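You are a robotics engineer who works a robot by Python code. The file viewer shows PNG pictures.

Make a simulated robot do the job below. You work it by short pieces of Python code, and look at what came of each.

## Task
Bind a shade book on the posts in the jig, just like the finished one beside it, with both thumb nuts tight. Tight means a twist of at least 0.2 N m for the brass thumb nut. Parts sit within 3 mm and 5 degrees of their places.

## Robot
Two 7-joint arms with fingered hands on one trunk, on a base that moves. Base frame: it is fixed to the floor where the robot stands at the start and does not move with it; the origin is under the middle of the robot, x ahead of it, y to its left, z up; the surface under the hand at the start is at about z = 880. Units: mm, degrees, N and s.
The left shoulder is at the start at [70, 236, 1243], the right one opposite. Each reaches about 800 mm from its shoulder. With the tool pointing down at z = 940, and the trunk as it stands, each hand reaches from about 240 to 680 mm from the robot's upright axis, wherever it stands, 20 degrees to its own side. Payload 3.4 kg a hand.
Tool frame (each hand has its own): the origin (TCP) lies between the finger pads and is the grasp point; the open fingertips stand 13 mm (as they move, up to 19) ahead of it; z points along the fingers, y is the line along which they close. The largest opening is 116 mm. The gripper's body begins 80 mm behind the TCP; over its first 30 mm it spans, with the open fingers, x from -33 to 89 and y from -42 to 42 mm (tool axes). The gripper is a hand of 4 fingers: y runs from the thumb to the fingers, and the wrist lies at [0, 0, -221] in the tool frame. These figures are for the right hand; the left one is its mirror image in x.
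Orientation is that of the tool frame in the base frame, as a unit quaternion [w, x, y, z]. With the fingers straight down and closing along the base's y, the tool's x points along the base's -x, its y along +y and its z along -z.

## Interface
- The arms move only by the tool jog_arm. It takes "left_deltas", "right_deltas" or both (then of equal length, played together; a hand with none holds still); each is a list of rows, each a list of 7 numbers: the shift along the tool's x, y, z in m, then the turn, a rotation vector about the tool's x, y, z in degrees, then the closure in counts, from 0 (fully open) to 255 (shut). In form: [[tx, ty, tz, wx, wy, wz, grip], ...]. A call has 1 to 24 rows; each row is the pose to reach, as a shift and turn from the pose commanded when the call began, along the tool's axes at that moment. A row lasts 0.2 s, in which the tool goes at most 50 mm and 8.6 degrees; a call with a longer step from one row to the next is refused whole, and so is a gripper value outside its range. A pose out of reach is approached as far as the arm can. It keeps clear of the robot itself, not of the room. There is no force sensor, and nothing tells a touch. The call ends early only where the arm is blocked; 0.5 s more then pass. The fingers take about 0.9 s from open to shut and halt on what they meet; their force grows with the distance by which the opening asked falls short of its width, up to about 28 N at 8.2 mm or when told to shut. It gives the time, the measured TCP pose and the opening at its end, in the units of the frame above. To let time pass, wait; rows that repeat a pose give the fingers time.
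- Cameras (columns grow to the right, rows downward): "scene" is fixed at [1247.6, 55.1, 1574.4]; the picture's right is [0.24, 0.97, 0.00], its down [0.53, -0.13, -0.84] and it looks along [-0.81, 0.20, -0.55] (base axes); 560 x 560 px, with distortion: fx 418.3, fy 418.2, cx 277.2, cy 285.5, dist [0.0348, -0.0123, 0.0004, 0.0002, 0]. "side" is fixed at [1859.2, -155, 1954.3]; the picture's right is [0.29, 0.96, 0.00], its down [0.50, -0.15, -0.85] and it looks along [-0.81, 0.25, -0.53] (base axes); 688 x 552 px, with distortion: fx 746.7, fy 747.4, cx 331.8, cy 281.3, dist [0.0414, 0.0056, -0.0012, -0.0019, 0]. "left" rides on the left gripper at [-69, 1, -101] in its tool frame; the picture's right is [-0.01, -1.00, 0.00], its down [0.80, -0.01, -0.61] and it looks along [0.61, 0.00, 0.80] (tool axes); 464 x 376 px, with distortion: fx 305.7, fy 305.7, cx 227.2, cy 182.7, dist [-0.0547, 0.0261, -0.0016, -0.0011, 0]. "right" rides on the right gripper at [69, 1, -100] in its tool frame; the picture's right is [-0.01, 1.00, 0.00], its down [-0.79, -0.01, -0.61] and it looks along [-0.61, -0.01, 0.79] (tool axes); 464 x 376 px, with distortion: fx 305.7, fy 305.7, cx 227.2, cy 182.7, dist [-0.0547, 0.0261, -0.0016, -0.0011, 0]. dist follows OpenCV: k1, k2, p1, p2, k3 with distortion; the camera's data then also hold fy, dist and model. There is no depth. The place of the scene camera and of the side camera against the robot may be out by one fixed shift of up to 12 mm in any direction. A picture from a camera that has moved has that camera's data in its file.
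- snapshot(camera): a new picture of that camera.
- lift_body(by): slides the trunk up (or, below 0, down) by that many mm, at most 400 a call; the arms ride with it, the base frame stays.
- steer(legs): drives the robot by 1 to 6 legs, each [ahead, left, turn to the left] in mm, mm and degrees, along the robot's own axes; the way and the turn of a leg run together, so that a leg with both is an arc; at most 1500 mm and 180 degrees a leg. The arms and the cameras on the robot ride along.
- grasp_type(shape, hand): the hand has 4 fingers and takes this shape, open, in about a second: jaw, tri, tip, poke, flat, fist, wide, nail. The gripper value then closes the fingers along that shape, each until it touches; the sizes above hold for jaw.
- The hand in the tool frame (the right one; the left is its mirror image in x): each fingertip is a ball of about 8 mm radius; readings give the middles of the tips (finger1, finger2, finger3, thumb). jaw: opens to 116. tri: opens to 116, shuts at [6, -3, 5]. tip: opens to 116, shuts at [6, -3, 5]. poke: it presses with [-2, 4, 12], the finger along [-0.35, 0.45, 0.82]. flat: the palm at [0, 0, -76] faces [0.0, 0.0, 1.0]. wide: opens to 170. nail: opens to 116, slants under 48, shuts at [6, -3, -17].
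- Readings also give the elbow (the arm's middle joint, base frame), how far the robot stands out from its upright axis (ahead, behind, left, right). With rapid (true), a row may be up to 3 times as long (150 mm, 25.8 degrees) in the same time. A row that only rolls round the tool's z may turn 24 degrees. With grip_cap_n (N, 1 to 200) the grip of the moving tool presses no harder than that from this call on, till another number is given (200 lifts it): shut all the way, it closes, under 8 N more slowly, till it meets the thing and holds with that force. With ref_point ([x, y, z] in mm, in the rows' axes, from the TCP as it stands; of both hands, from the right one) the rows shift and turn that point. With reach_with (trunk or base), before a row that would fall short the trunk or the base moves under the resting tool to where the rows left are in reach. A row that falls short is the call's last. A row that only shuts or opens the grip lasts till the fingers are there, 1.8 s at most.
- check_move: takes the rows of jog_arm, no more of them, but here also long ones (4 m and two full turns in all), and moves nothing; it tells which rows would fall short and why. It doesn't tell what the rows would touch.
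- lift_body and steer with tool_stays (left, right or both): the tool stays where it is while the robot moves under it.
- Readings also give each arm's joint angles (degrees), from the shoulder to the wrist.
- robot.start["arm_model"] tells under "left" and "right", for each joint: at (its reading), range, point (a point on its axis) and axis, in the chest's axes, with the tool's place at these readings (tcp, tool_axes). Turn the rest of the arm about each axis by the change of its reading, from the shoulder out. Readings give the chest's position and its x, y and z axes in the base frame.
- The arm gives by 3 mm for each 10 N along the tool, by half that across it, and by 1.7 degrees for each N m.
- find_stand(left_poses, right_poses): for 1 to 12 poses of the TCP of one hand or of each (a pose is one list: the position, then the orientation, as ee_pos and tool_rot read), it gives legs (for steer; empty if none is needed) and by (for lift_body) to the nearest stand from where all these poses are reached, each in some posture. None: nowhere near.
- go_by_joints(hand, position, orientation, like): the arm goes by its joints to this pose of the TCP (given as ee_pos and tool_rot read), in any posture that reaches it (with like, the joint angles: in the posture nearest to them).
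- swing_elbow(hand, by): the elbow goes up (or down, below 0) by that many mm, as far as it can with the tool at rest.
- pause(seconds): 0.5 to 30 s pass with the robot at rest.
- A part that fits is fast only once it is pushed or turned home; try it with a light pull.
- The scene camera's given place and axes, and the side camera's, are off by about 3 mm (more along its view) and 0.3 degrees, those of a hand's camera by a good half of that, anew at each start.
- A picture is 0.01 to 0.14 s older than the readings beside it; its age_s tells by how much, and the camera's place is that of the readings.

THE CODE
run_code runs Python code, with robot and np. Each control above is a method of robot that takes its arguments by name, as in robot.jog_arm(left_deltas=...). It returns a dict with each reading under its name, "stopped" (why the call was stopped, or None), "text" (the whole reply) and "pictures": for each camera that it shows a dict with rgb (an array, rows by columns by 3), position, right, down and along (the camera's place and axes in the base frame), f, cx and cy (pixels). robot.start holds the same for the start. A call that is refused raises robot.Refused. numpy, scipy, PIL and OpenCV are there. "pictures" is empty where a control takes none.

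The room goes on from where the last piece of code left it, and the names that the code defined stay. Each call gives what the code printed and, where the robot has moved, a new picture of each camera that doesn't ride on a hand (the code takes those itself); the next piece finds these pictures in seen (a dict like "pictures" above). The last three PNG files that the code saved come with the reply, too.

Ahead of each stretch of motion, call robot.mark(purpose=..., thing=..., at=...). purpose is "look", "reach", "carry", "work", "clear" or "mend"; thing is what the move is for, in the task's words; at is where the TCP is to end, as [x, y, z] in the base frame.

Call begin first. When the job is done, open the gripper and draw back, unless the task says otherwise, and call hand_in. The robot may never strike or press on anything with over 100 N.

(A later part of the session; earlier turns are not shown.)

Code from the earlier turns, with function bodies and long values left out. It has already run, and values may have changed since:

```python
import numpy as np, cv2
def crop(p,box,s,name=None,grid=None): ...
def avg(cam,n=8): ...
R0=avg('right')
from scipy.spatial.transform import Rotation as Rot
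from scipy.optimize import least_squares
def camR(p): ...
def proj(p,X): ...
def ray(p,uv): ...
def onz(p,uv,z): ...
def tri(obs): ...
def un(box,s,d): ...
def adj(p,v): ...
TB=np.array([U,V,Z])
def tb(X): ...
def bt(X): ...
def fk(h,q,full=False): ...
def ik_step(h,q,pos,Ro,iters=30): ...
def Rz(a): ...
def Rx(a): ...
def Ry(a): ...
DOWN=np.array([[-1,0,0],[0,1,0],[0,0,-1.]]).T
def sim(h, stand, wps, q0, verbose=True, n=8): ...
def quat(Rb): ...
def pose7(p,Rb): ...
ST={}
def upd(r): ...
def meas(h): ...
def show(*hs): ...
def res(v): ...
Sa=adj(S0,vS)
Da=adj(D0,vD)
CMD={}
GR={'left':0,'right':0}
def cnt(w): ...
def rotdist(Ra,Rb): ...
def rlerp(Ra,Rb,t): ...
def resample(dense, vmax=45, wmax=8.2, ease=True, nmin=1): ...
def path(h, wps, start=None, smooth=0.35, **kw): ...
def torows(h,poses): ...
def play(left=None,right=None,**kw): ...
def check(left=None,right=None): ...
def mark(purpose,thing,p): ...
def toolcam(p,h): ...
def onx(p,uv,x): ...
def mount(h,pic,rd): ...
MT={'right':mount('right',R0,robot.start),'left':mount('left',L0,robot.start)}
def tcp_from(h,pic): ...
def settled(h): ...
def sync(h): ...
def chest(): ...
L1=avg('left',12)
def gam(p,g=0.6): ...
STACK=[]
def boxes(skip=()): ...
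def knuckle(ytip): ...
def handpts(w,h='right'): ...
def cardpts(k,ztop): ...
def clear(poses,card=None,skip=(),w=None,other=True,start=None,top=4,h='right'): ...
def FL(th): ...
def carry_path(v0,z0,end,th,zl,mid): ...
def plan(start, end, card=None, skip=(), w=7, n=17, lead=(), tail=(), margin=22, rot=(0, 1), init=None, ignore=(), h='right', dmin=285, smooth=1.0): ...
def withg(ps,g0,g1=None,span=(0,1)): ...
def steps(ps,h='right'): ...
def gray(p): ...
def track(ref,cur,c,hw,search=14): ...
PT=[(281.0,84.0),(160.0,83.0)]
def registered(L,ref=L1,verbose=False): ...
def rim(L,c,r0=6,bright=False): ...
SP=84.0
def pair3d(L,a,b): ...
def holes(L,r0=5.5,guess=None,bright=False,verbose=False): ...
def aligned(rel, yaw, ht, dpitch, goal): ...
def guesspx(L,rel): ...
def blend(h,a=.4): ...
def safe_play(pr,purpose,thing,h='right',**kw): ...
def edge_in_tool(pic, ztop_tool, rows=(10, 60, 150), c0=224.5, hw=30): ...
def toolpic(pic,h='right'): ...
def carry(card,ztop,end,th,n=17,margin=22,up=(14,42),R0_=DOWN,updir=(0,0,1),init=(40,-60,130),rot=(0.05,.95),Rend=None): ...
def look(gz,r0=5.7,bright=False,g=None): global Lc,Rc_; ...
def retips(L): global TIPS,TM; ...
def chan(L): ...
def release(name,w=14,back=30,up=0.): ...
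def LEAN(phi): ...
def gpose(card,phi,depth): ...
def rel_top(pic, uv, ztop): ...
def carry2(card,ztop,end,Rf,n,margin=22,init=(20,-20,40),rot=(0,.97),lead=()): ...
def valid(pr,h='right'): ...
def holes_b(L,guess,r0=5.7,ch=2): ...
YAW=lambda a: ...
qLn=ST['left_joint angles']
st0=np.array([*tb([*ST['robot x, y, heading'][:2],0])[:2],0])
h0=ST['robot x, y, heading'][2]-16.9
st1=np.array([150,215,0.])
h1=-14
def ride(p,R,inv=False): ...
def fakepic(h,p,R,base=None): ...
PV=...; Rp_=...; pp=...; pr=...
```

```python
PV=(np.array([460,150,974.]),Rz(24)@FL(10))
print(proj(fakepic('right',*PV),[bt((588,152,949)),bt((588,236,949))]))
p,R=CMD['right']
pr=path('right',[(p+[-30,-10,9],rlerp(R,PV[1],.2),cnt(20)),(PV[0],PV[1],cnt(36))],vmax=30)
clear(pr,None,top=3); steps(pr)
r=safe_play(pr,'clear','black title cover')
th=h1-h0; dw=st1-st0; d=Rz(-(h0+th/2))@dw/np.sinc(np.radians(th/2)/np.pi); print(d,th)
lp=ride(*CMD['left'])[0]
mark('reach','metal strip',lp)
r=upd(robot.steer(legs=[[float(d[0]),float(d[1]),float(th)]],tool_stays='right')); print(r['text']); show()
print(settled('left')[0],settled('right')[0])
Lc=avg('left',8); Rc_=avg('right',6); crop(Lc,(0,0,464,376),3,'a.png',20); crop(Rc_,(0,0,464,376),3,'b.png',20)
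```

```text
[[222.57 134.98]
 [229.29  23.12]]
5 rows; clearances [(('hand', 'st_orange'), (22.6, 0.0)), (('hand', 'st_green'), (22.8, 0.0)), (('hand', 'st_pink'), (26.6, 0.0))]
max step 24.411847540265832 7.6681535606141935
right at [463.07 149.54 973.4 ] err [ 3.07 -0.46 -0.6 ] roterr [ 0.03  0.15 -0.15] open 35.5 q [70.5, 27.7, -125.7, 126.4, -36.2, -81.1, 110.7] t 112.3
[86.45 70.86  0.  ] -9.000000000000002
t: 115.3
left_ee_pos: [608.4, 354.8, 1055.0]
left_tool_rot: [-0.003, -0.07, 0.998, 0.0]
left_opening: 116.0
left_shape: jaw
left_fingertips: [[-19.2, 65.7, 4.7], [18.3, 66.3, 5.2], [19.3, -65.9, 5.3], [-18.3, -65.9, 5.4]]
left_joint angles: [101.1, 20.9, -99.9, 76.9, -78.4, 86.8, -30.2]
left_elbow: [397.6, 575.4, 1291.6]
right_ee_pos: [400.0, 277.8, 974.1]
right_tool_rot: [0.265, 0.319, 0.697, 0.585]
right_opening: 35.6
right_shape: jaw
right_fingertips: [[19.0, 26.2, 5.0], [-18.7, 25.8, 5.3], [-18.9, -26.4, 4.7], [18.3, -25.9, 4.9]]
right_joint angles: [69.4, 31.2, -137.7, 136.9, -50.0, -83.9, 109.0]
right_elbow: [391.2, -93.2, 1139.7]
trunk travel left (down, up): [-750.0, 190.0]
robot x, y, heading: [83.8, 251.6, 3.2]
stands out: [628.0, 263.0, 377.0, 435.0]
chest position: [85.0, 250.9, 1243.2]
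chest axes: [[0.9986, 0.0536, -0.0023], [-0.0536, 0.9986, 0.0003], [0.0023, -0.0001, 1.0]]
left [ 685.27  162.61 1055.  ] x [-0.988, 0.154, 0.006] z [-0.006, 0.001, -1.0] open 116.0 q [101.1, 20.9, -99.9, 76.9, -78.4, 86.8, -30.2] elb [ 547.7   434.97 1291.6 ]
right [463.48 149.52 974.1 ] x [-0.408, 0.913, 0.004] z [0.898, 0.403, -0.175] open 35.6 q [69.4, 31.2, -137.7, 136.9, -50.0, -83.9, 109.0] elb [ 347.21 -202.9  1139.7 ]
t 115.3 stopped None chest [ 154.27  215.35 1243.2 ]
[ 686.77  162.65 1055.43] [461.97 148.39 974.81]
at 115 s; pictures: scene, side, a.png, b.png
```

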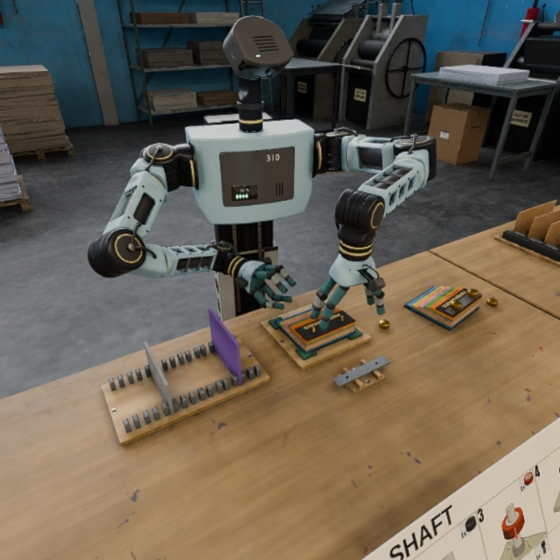

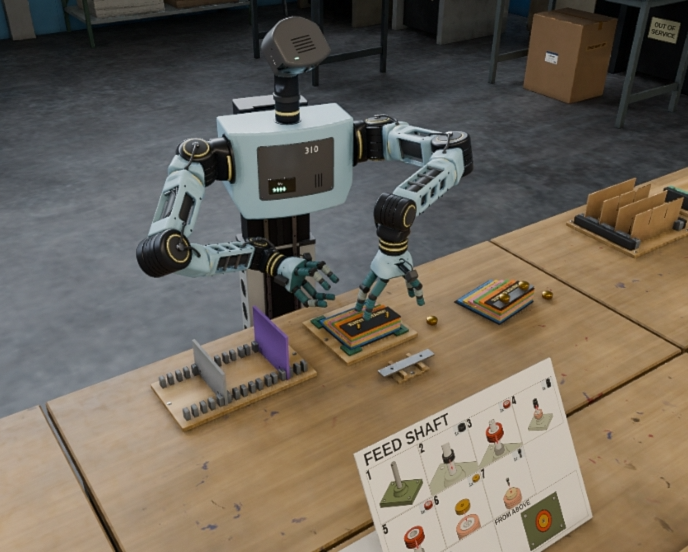

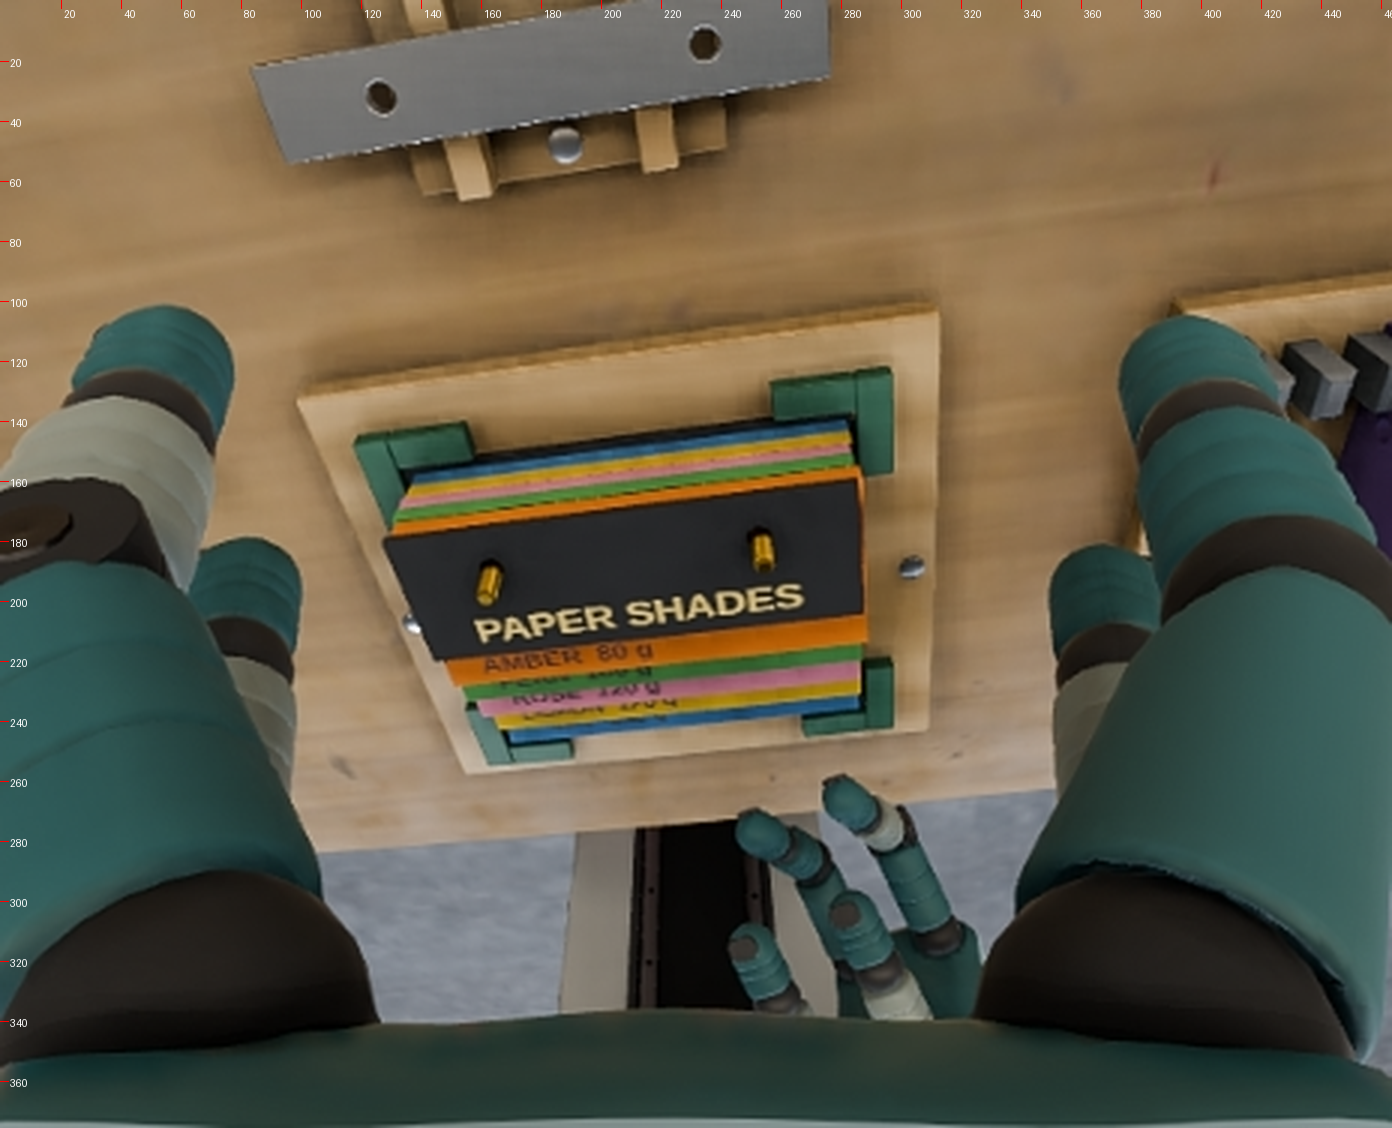

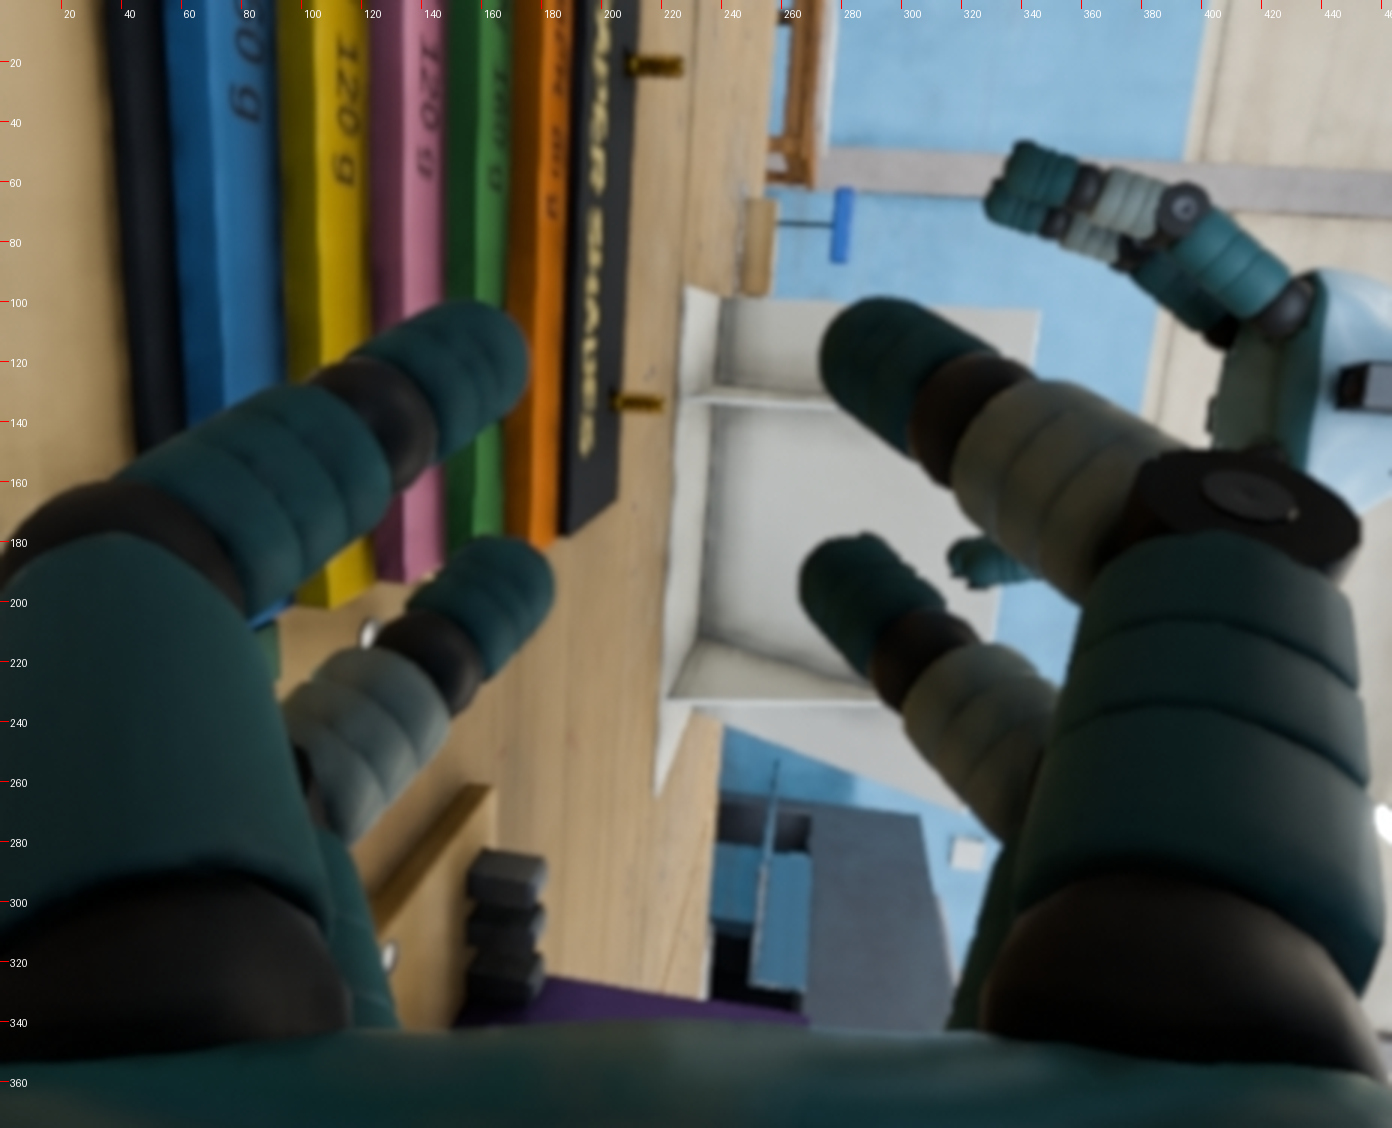

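```python
L8=Lc; RV0=Rc_
sync('right'); pm,Rm=meas('left'); ps,Rs=settled('left'); CMD['left']=((pm+ps)/2,rlerp(Rm,Rs,.5))
hA,rA=rim(L8,(126.7,32.3),4.7); hB,rB=rim(L8,(234.5,14.7),4.7); print(hA,rA,hB,rB)
print('holes',pair3d(L8,hB,hA))
for z in (900,904):
    print(z,[tb(onz(L8,uv,z)) for uv in [(83.3,22),(97,53.7),(276,25)]],'rails',[tb(onz(L8,uv,z-3)) for uv in [(147.5,47),(160,45),(212,37),(223.5,35)]])
print('tips',pair3d(L8,(254.5,187.3),(162,198.3)))
crop(L8,(70,0,290,80),6,'a.png',10)
mark('reach','metal strip',CMD['left'][0])
r=upd(robot.grasp_type(shape='tri',hand='left')); print(r['text'])
Lc=avg('left',4); crop(Lc,(0,0,464,376),2,'b.png',20)
```

```text
[126.7   32.17] 4.993087066076158 [234.53  14.21] 5.208267280126865
holes (array([715.4 , 152.64, 899.45]), array([715.28, 236.64, 899.45]))
900 [array([727.3 , 266.81, 900.  ]), array([703.66, 265.51, 900.  ]), array([703.78, 122.36, 900.  ])] rails [array([701.8 , 224.58, 897.  ]), array([701.77, 214.26, 897.  ]), array([701.57, 172.24, 897.  ]), array([701.72, 163.09, 897.  ])]
904 [array([727.72, 265.02, 904.  ]), array([704.45, 263.74, 904.  ]), array([704.57, 122.84, 904.  ])] rails [array([702.61, 223.47, 901.  ]), array([702.58, 213.31, 901.  ]), array([702.38, 171.94, 901.  ]), array([702.53, 162.93, 901.  ])]
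tips (array([585.03, 152.87, 944.79]), array([584.33, 236.87, 944.79]))
t: 116.2
left_ee_pos: [608.8, 354.9, 1054.6]
left_tool_rot: [-0.003, -0.07, 0.998, 0.0]
left_opening: 116.0
left_shape: tri
left_fingertips: [[-19.2, 65.7, 4.7], [18.3, 66.3, 5.2], [19.3, -65.9, 5.3], [-18.3, -65.9, 5.4]]
left_joint angles: [101.1, 20.9, -99.9, 76.8, -78.4, 86.8, -30.2]
left_elbow: [397.6, 575.4, 1291.6]
right_ee_pos: [400.5, 277.9, 973.9]
right_tool_rot: [0.265, 0.319, 0.697, 0.585]
right_opening: 35.6
right_shape: jaw
right_fingertips: [[19.0, 26.2, 5.0], [-18.7, 25.8, 5.3], [-18.9, -26.4, 4.7], [18.3, -25.9, 4.9]]
right_joint angles: [69.4, 31.2, -137.6, 136.9, -49.9, -83.8, 109.1]
right_elbow: [391.2, -93.2, 1139.7]
trunk travel left (down, up): [-750.0, 190.0]
robot x, y, heading: [83.6, 251.5, 3.2]
stands out: [629.0, 263.0, 377.0, 435.0]
chest position: [85.4, 251.1, 1243.2]
chest axes: [[0.9986, 0.0537, -0.0028], [-0.0537, 0.9986, 0.0001], [0.0028, 0.0, 1.0]]
at 116 s; pictures: scene, side, a.png, b.png
```

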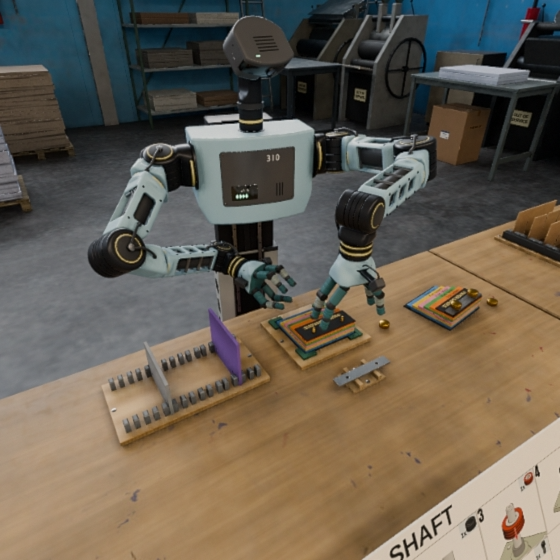

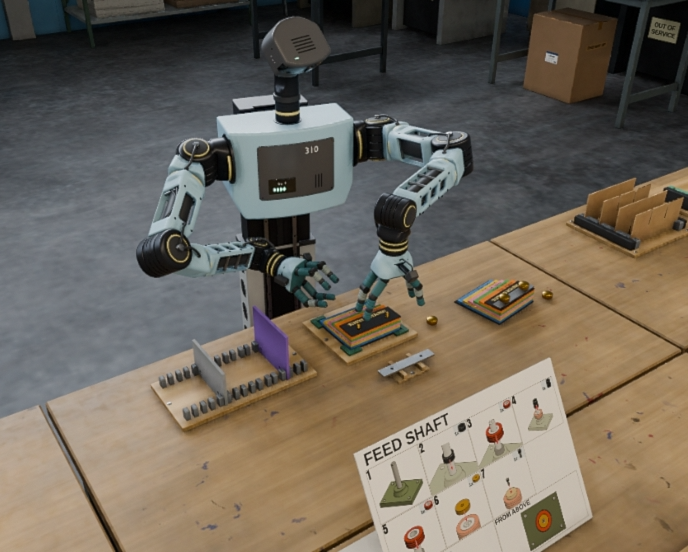

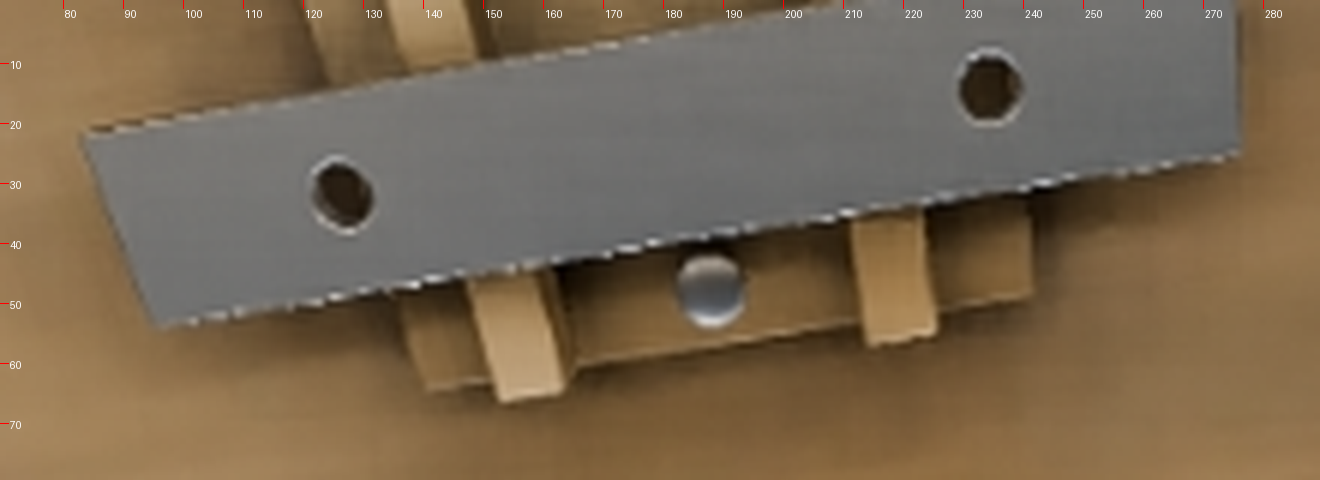

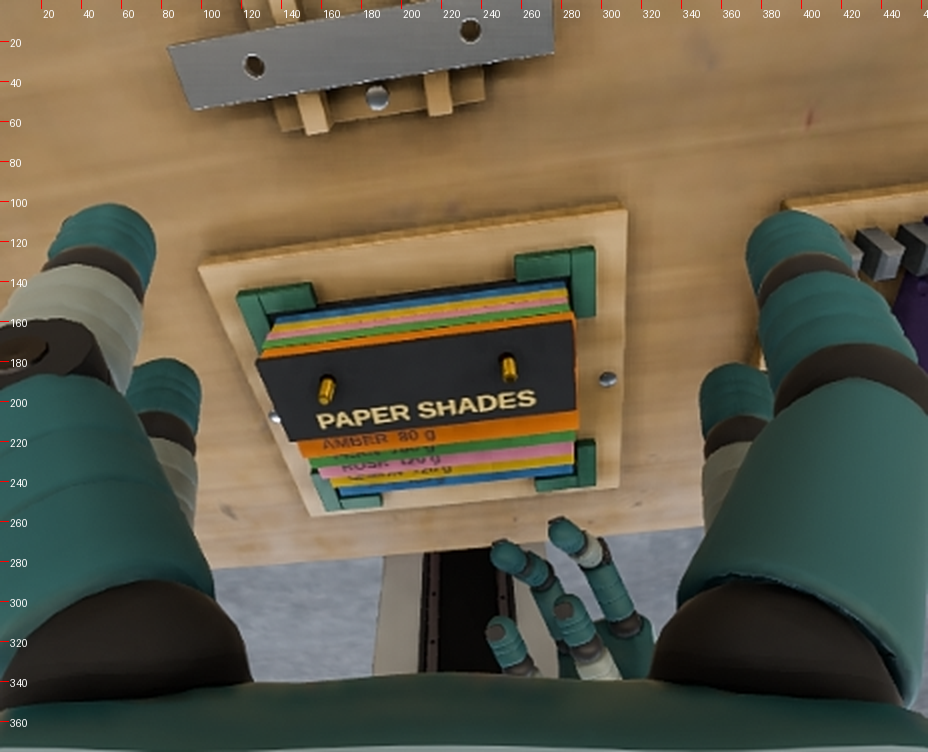

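```python
MT_old=dict(MT)
MT['left']=(np.array([-69,1,-101.]),MT['left'][1]); MT['right']=(np.array([69,1,-100.]),MT['right'][1])
GR['left']=0
end=np.array([713.5,187.,950.])
pr=path('left',[((712,185,985),YAW(80),cnt(48)),(end,YAW(90),cnt(42))],vmax=30)
steps(pr,'left')
r=safe_play(pr,'reach','metal strip',h='left'); print(ST['left_fingertips'],settled('left')[0])
L9=avg('left',8); crop(L9,(0,0,464,376),3,'a.png',20)
Sx=avg('scene',6); crop(Sx,(310,270,430,400),8,'b.png',10)
```

```text
max step 19.47432283963828 8.196191271981512
left at [713.12 185.82 949.6 ] err [-0.38 -1.18 -0.4 ] roterr [-0.28 -0.2   0.09] open 42.0 q [94.5, 20.9, -110.3, 72.3, -80.2, 73.2, 63.1] t 120.1
[[-18.7, 29.1, 4.3], [18.7, 29.1, 5.2], [19.6, -29.5, 4.8], [-19.4, -28.4, 4.3]] [713.05 187.92 948.6 ]
at 120 s; pictures: scene, side, a.png, b.png
```

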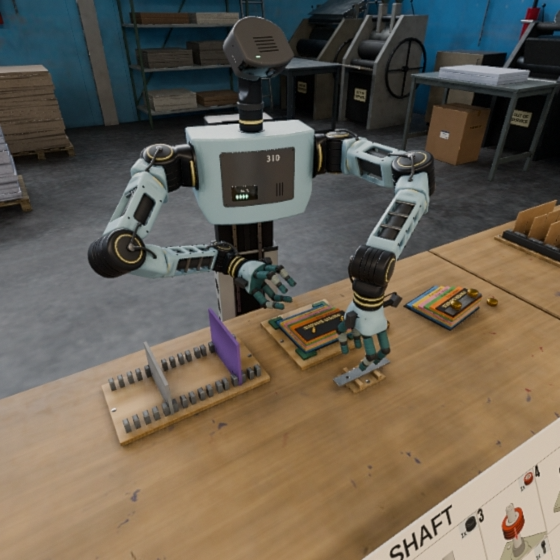

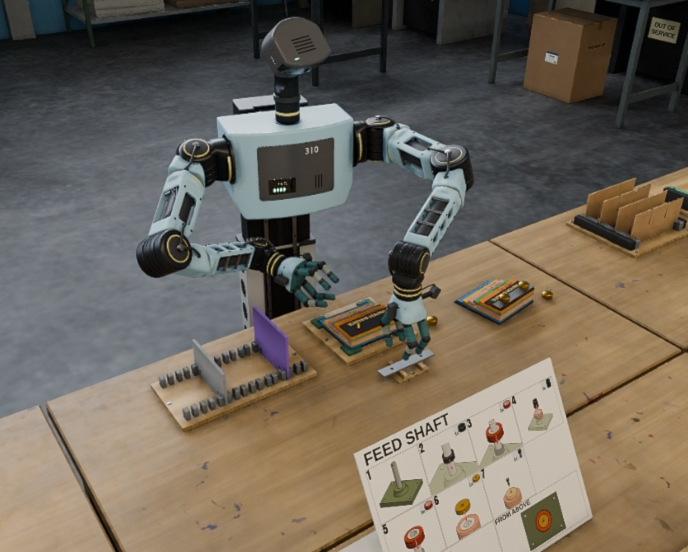

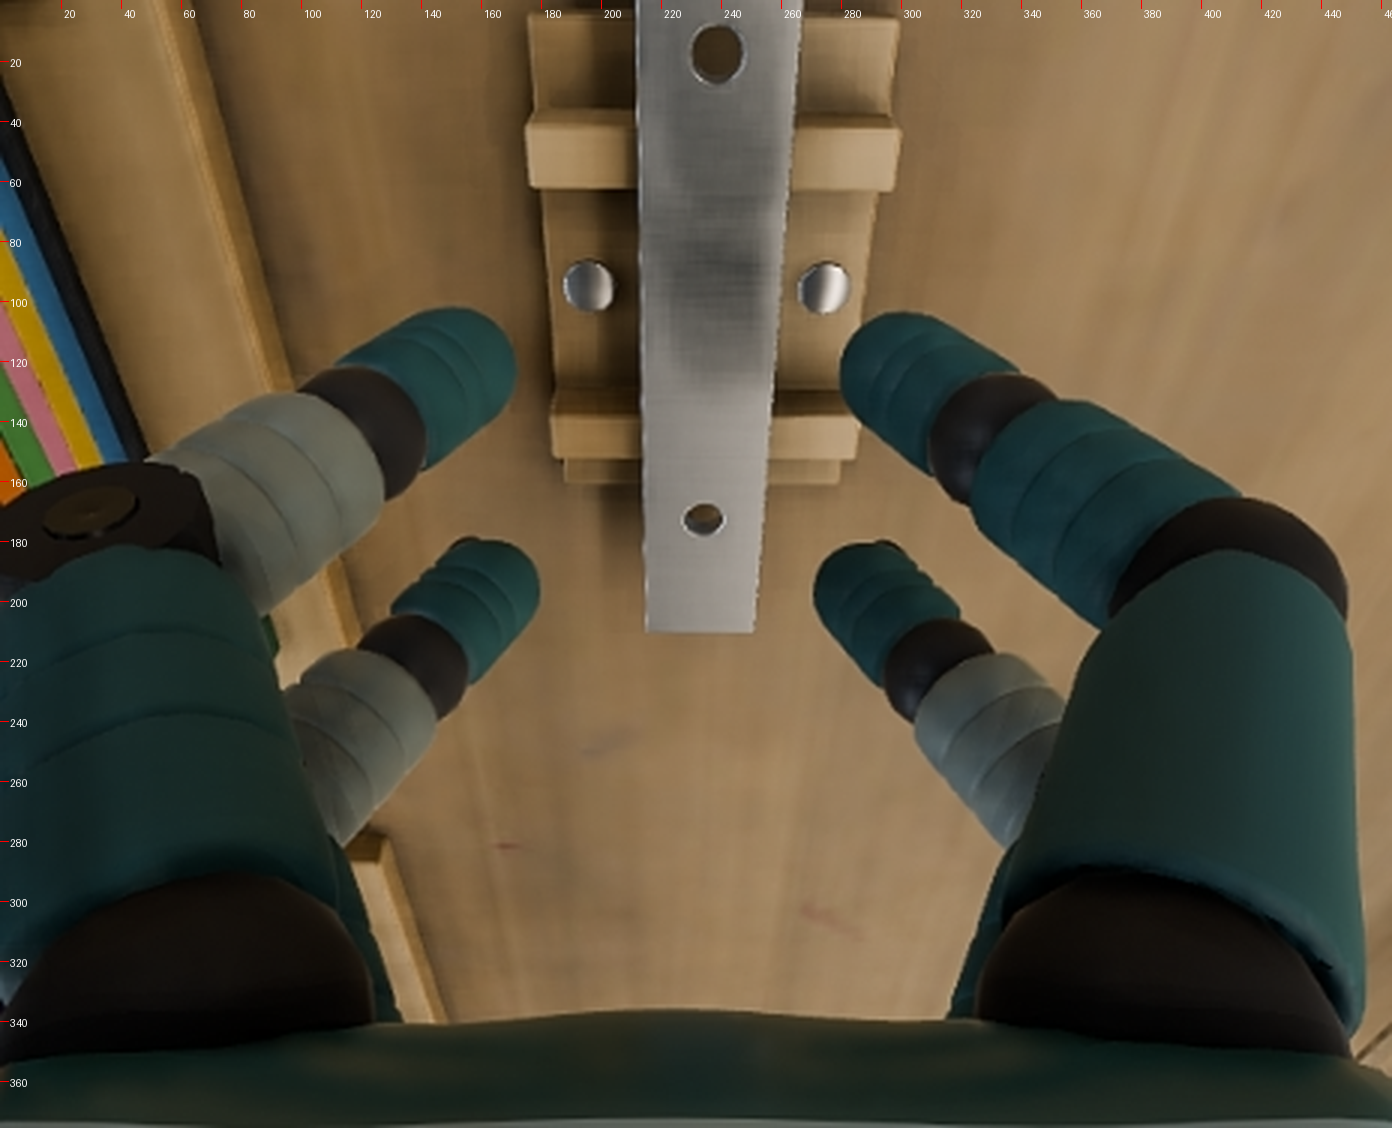

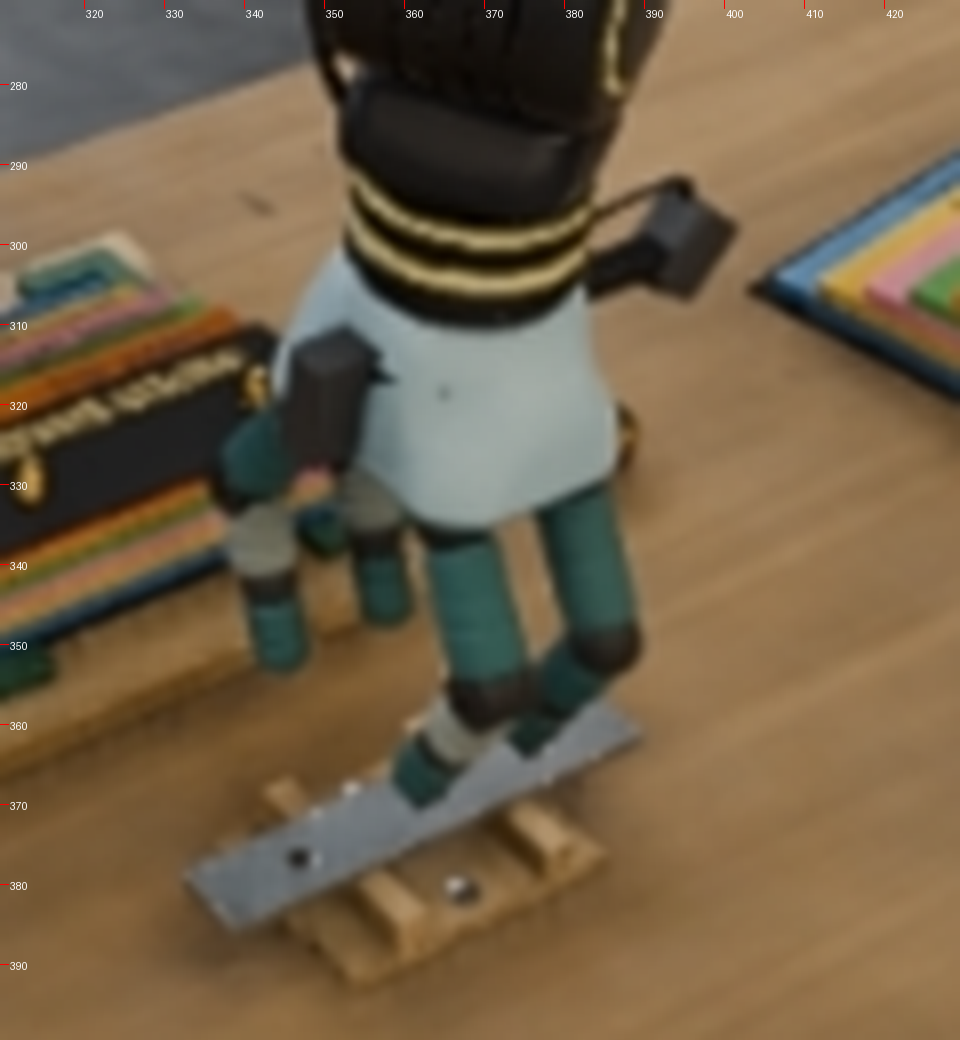

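```python
from scipy.ndimage import map_coordinates as mc
def tipcircle(L,c,r0,angs):
    a=L['rgb'].astype(np.float32); g=a[...,0]-a[...,1]*1.0   # teal finger vs wood
    c=np.array(c,float)
    for it in range(3):
        pts=[]
        for an in np.radians(np.linspace(*angs,25)):
            rr=np.arange(r0-5,r0+5,.1); d=np.array([np.cos(an),np.sin(an)]); pr_=mc(a[...,0],[c[1]+rr*d[1],c[0]+rr*d[0]],order=1)
            pts.append(c+rr[np.gradient(cv2.GaussianBlur(pr_.reshape(-1,1),(0,0),4).ravel()).argmax()]*d)
        pts=np.array(pts); s=least_squares(lambda v:np.linalg.norm(pts-v[:2],axis=1)-v[2],np.r_[c,r0],loss='soft_l1',f_scale=.3); c=s.x[:2]; r0=s.x[2]
    return c,r0
TL=toolpic(L9,'left')
T9=[tipcircle(L9,(150,123),21,(-110,40)),tipcircle(L9,(162,197),17.5,(-70,40)),tipcircle(L9,(288,198),17.5,(140,250)),tipcircle(L9,(301,124),21,(140,290))]
nom=np.array([[-19,29,5],[19,29,5],[19,-29,5],[-19,-29,5.]])
for t,n in zip(T9,proj(TL,nom)): print(t,n)
T1=[tipcircle(L1,(54,124),23,(-130,20)),tipcircle(L1,(82,196),18,(-120,20)),tipcircle(L1,(368,199),18,(160,300)),tipcircle(L1,(395,127),23,(160,310))]
nom1=np.array([[-19,66,5],[19,66,5],[19,-66,5],[-19,-66,5.]])
for t,n in zip(T1,proj(TL,nom1)): print(t,n)
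hA,rA=rim(L9,(238.7,17.7),9); hB,rB=rim(L9,(234.3,172.7),6); print(hA,rA,hB,rB,pair3d(L9,hB,hA))
crop(L9,(120,90,330,230),6,'a.png',10)
```

```text
(array([150.48, 122.83]), np.float64(21.001401540873296)) [151.79 116.93]
(array([162.75, 196.19]), np.float64(16.911611476459367)) [163.66 194.87]
(array([287.44, 197.21]), np.float64(16.95220191242015)) [292.12 195.63]
(array([300.4 , 124.47]), np.float64(21.143947203842615)) [305.71 118.12]
(array([ 53.79, 124.9 ]), np.float64(23.854673798731866)) [ 54.92 116.8 ]
(array([ 82.08, 196.84]), np.float64(18.353540567013283)) [ 82.55 194.18]
(array([366.74, 198.76]), np.float64(17.831234752521045)) [372.34 195.9 ]
(array([394.86, 127.4 ]), np.float64(22.531594181463646)) [401.27 119.46]
[238.48  17.48] 9.100007365720954 [234.14 172.62] 5.606170681175104 (array([717.33, 149.99, 899.66]), array([717.26, 233.99, 899.66]))
at 120 s; pictures: a.png
```

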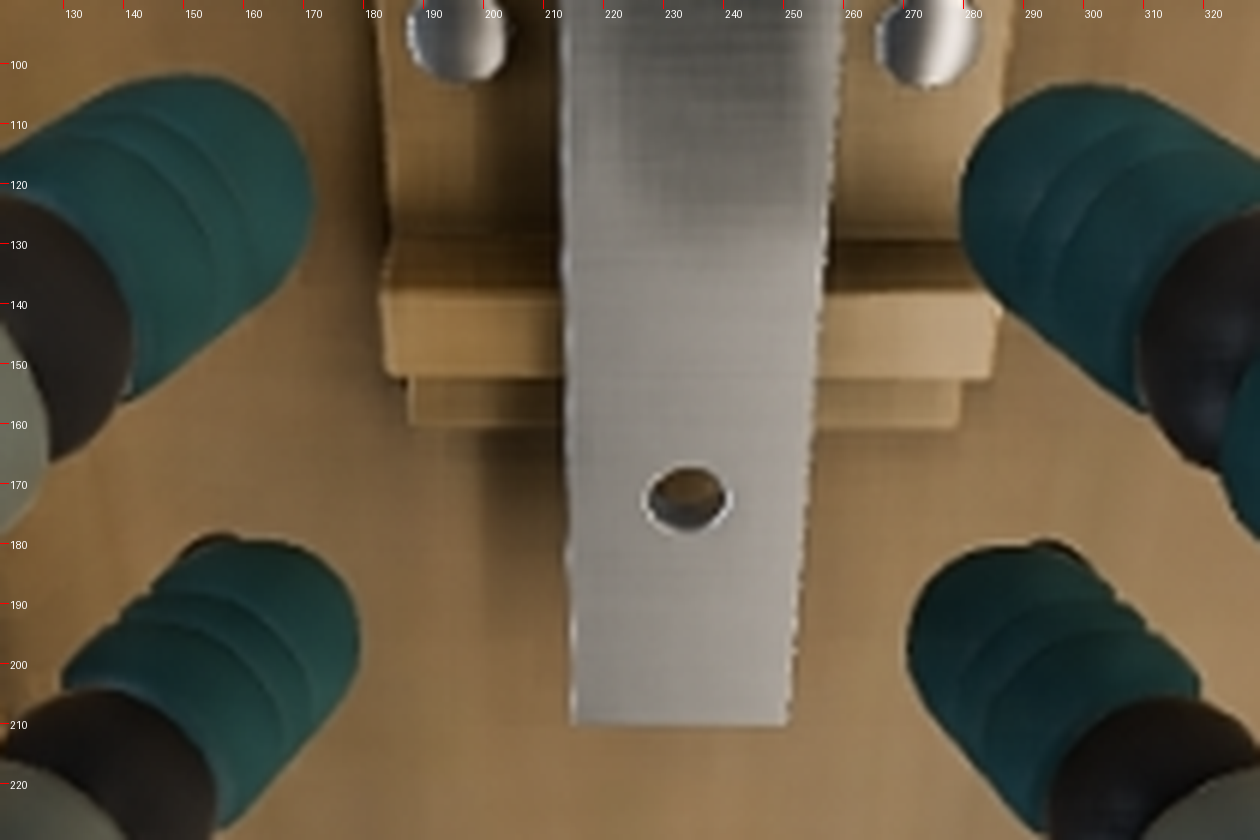

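```python
def mounted(h,pic,dv):
    # picture with the mount correction dv (tool frame: shift mm, turn deg)
    p,R=tcp_from(h,pic); t,M=MT[h]; return camat(h,p,R,dv,pic)
def camat(h,p,R,dv,pic):
    t,M=MT[h]; M2=M@Rot.from_rotvec(np.radians(dv[3:6])).as_matrix().T; q=dict(pic); Rb=TB.T@R
    q['position']=bt(p)+Rb@(t+dv[:3]); q['right'],q['down'],q['along']=M2@Rb.T; return q
def tcam(h,dv,pic):
    t,M=MT[h]; q=dict(pic); q['position']=t+dv[:3]; q['right'],q['down'],q['along']=M@Rot.from_rotvec(np.radians(dv[3:6])).as_matrix().T; return q
tipobs=np.array([t[0] for t in T9]+[t[0] for t in T1]); tipnom=np.vstack([nom,nom1])
LV=[(L1,dict(t1=PT[0],t2=PT[1],js1=(322.5,120.3),js2=(120.6,118.6))),(L8,dict(t1=(254.5,187.3),t2=(162,198.3),js1=(303.7,188.5),s1=(234.53,14.21),s2=(126.7,32.17))),(L9,dict(s1=hB,s2=hA))]
keys=['t1','t2','js1','js2','s1','s2']; X0=np.array([bt(x) for x in [(586,151,948),(586,235,948),(532,97,894),(532,288,894),(716,151,903),(716,235,903)]])
def res(v):
    dv=v[:6]; X=v[7:25].reshape(-1,3); out=[((proj(tcam('left',dv,L9),tipnom+[0,0,v[6]])-tipobs)/1.0).ravel(),dv[:3]/1.8,dv[3:]/.3,[v[6]/1.5]]
    for i,(L,o) in enumerate(LV):
        e=v[25+6*i:31+6*i]; c=adj(mounted('left',L,dv),e); out+=[e[:3]/.7,e[3:]/.12]
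        out.append(((proj(c,X[[keys.index(k) for k in o]])-np.array(list(o.values())))/.3).ravel())
    out.append([(np.linalg.norm(X[0]-X[1])-84)/.1,(np.linalg.norm(X[4]-X[5])-84)/.1,(X[0,2]-X[1,2])/.1,(X[4,2]-X[5,2])/.1,(X[2,2]-X[3,2])/.1])
    return np.concatenate(out)
s=least_squares(res,np.r_[np.zeros(7),X0.ravel(),np.zeros(18)]); DVL=s.x[:6]; print(DVL,s.x[6],s.cost); print(s.x[25:].reshape(3,6))
for k,x in zip(keys,s.x[7:25].reshape(-1,3)): print(k,tb(x))
print(proj(tcam('left',DVL,L9),tipnom+[0,0,s.x[6]])-tipobs)
def tool_pair(pic,a,b,R=None):
    # two holes 84 mm apart, level in the tool frame
    q=tcam('left',DVL,pic)
    from scipy.optimize import brentq
    z=brentq(lambda z:np.linalg.norm(onz(q,a,z)-onz(q,b,z))-SP,-60,300); return onz(q,a,z),onz(q,b,z)
print('strip holes in tool frame',tool_pair(L9,hB,hA))
```

```text
[-3.21 -1.24 -0.51 -0.03  0.14 -0.08] 0.34161266424374137 16.595143692701953
[[ 0.47  0.26  0.02 -0.   -0.04  0.04]
 [-0.17  0.52  0.07  0.09 -0.01 -0.06]
 [-0.3  -0.78 -0.09 -0.05  0.03 -0.02]]
t1 [587.19 152.1  945.52]
t2 [586.81 236.11 945.53]
js1 [532.35  97.74 888.91]
js2 [532.15 290.31 888.91]
s1 [717.97 152.07 900.36]
s2 [717.8  236.08 900.36]
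[[-0.4  -0.05]
 [-0.79  2.02]
 [ 0.58  1.92]
 [ 0.33 -0.36]
 [ 1.51 -2.45]
 [ 0.29  0.56]
 [ 0.09  0.72]
 [-0.48 -1.93]]
strip holes in tool frame (array([34.97, -5.26, 48.3 ]), array([-49.03,  -5.34,  48.3 ]))
at 120 s; pictures: none, as the robot has not moved
```

```python
blend('left',.4)
p,R=CMD['left']; sc=p+R@np.array([-7.03,-5.3,48.3]); print('strip centre/top',sc)
SC=sc.copy()
end=np.array([sc[0],sc[1]+26,sc[2]+22])
pr=path('left',[(end,YAW(90),cnt(31))],vmax=16)
r=safe_play(pr,'reach','metal strip',h='left'); print(ST['left_fingertips'],settled('left')[0])
L10=avg('left',8); crop(L10,(0,0,464,376),3,'a.png',20)
```

```text
strip centre/top [718.7  193.91 901.34]
left at [718.47 218.58 924.4 ] err [-0.23 -1.33  1.06] roterr [-0.02  0.41  0.09] open 29.6 q [92.4, 25.0, -111.6, 73.2, -81.5, 71.0, 60.2] t 121.4
[[-18.9, 23.5, 4.9], [19.2, 22.8, 5.5], [18.5, -23.3, 5.3], [-19.6, -23.2, 4.8]] [719.48 219.62 924.2 ]
at 121 s; pictures: scene, side, a.png
```

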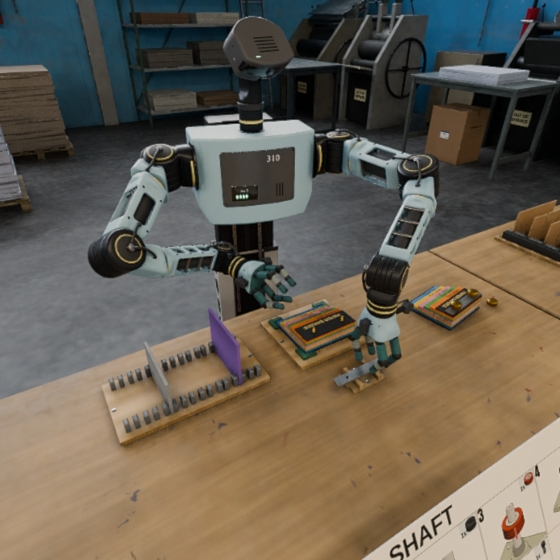

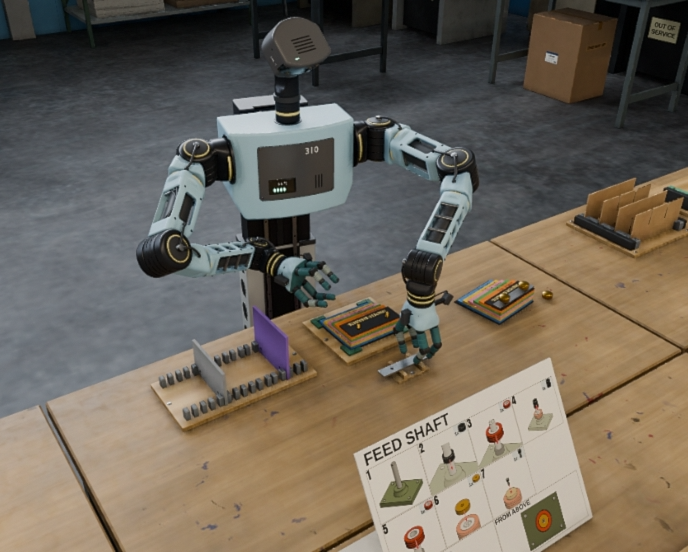

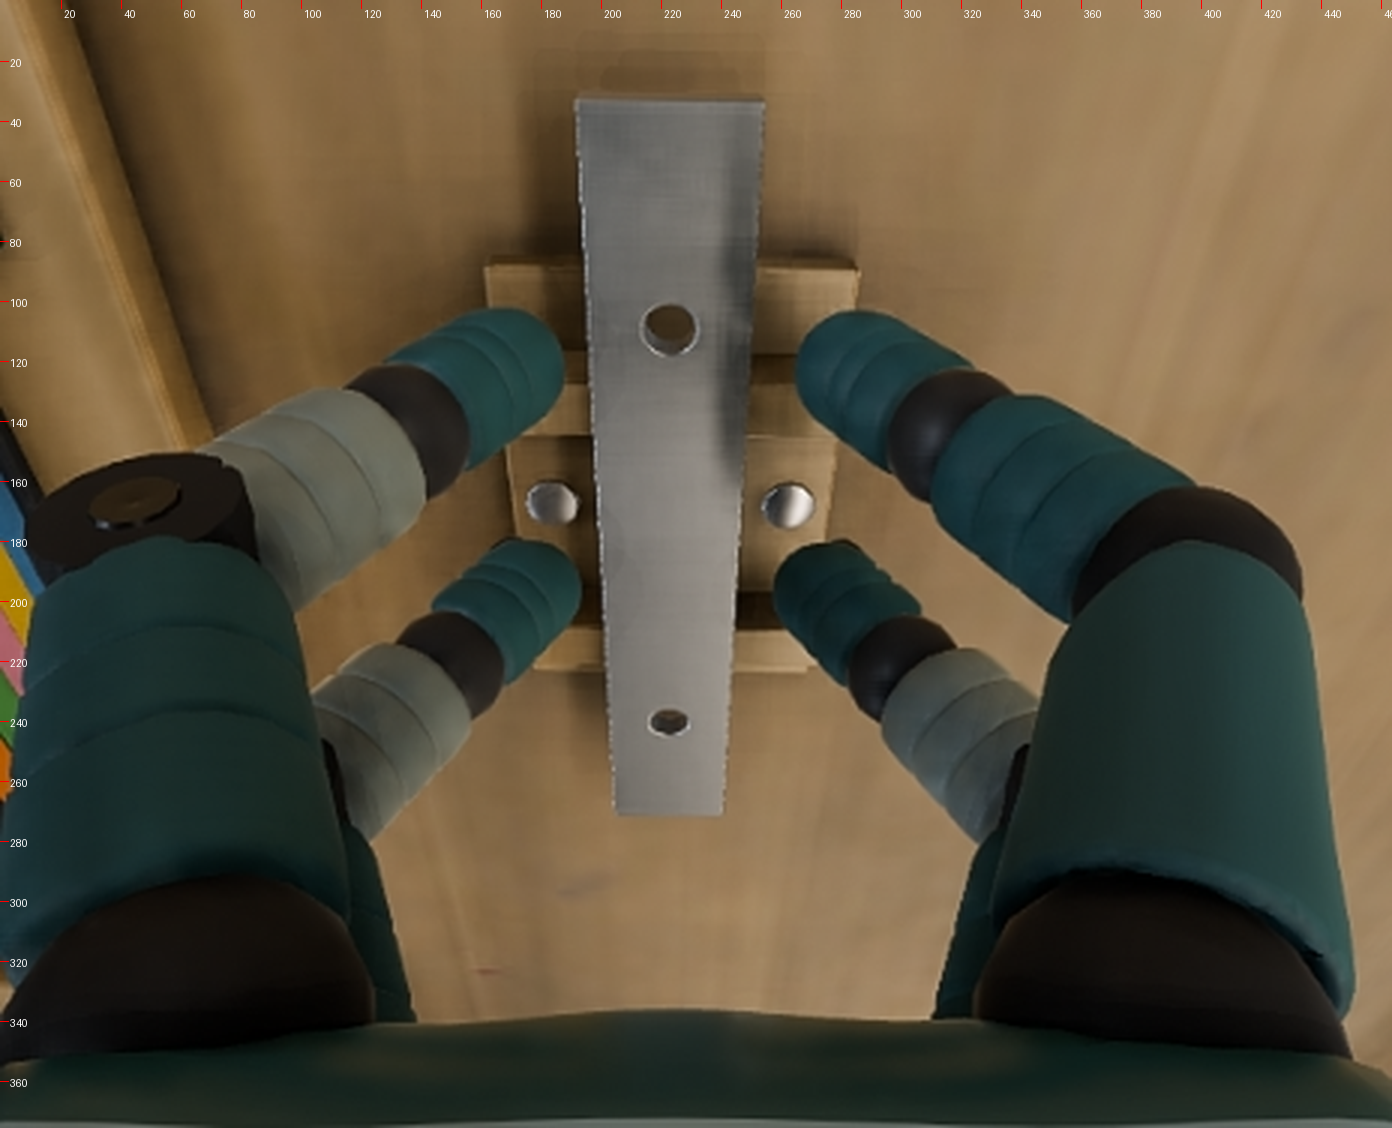

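```python
def ell(L,c,rx,ry,ch=None):
    # dark hole in a bright strip: centre of the bright rim
    g=gray(L); c=np.array(c,float); v=np.r_[c,rx,ry]
    for it in range(3):
        pts=[]
        for a in np.linspace(0,2*np.pi,48,endpoint=False):
            d=np.array([v[2]*np.cos(a),v[3]*np.sin(a)]); n=np.linalg.norm(d); d/=n; rr=np.arange(n-2,n+1.6,.1)
            pr_=mc(g,[v[1]+rr*d[1],v[0]+rr*d[0]],order=3); pts.append(v[:2]+rr[np.gradient(pr_).argmax()]*d)
        pts=np.array(pts); v=least_squares(lambda w:(np.sqrt((((pts-w[:2])/w[2:])**2).sum(1))-1)*w[2:].mean(),v,loss='soft_l1',f_scale=.2).x
    return v
eA=ell(L10,(223,109.3),9,8.5); eB=ell(L10,(223,240.3),6,4); print(eA,eB)
hp=tool_pair(L10,eB[:2],eA[:2]); print(hp)
q=tcam('left',DVL,L10); print([onz(q,uv,hp[0][2]) for uv in [(192,33.5),(254.7,34),(205,271),(241,271)]])
m=(hp[0]+hp[1])/2
if abs(m[1])<2.5 and 18<m[2]<27:
    p,R=CMD['left']; gp=p+R@np.array([m[0]-26,m[1],0])-[0,0,m[2]-3.2]; print(gp)
    pr=path('left',[((gp[0],gp[1],p[2]-7),YAW(90)),(gp,YAW(90))],vmax=8); pr+=[(gp,YAW(90),255)]
    r=safe_play(pr,'reach','metal strip',h='left',grip_cap_n=16); print(ST['left_fingertips'],settled('left')[0])
    L11=avg('left',8); crop(L11,(0,0,464,376),3,'a.png',20)
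```

```text
[222.75 109.29   8.63   8.29] [222.56 240.12   6.17   4.02]
(array([67.33,  1.4 , 23.46]), array([-16.67,   1.29,  23.46]))
[array([-47.24,  12.9 ,  23.46]), array([-47.29, -10.8 ,  23.46]), array([97.95, 13.11, 23.46]), array([ 97.72, -10.88,  23.46])]
[717.35 220.58 903.08]
left at [718.26 220.63 902.2 ] err [ 0.9   0.05 -0.88] roterr [-0.02  0.41  0.09] open 20.9 q [90.1, 24.3, -112.3, 71.9, -82.6, 69.0, 60.0] t 123.7
[[-18.9, 17.5, 3.4], [18.9, 18.3, 4.7], [18.9, -16.7, 4.2], [-19.4, -16.2, 4.2]] [718.64 221.42 901.47]
at 124 s; pictures: scene, side, a.png
```

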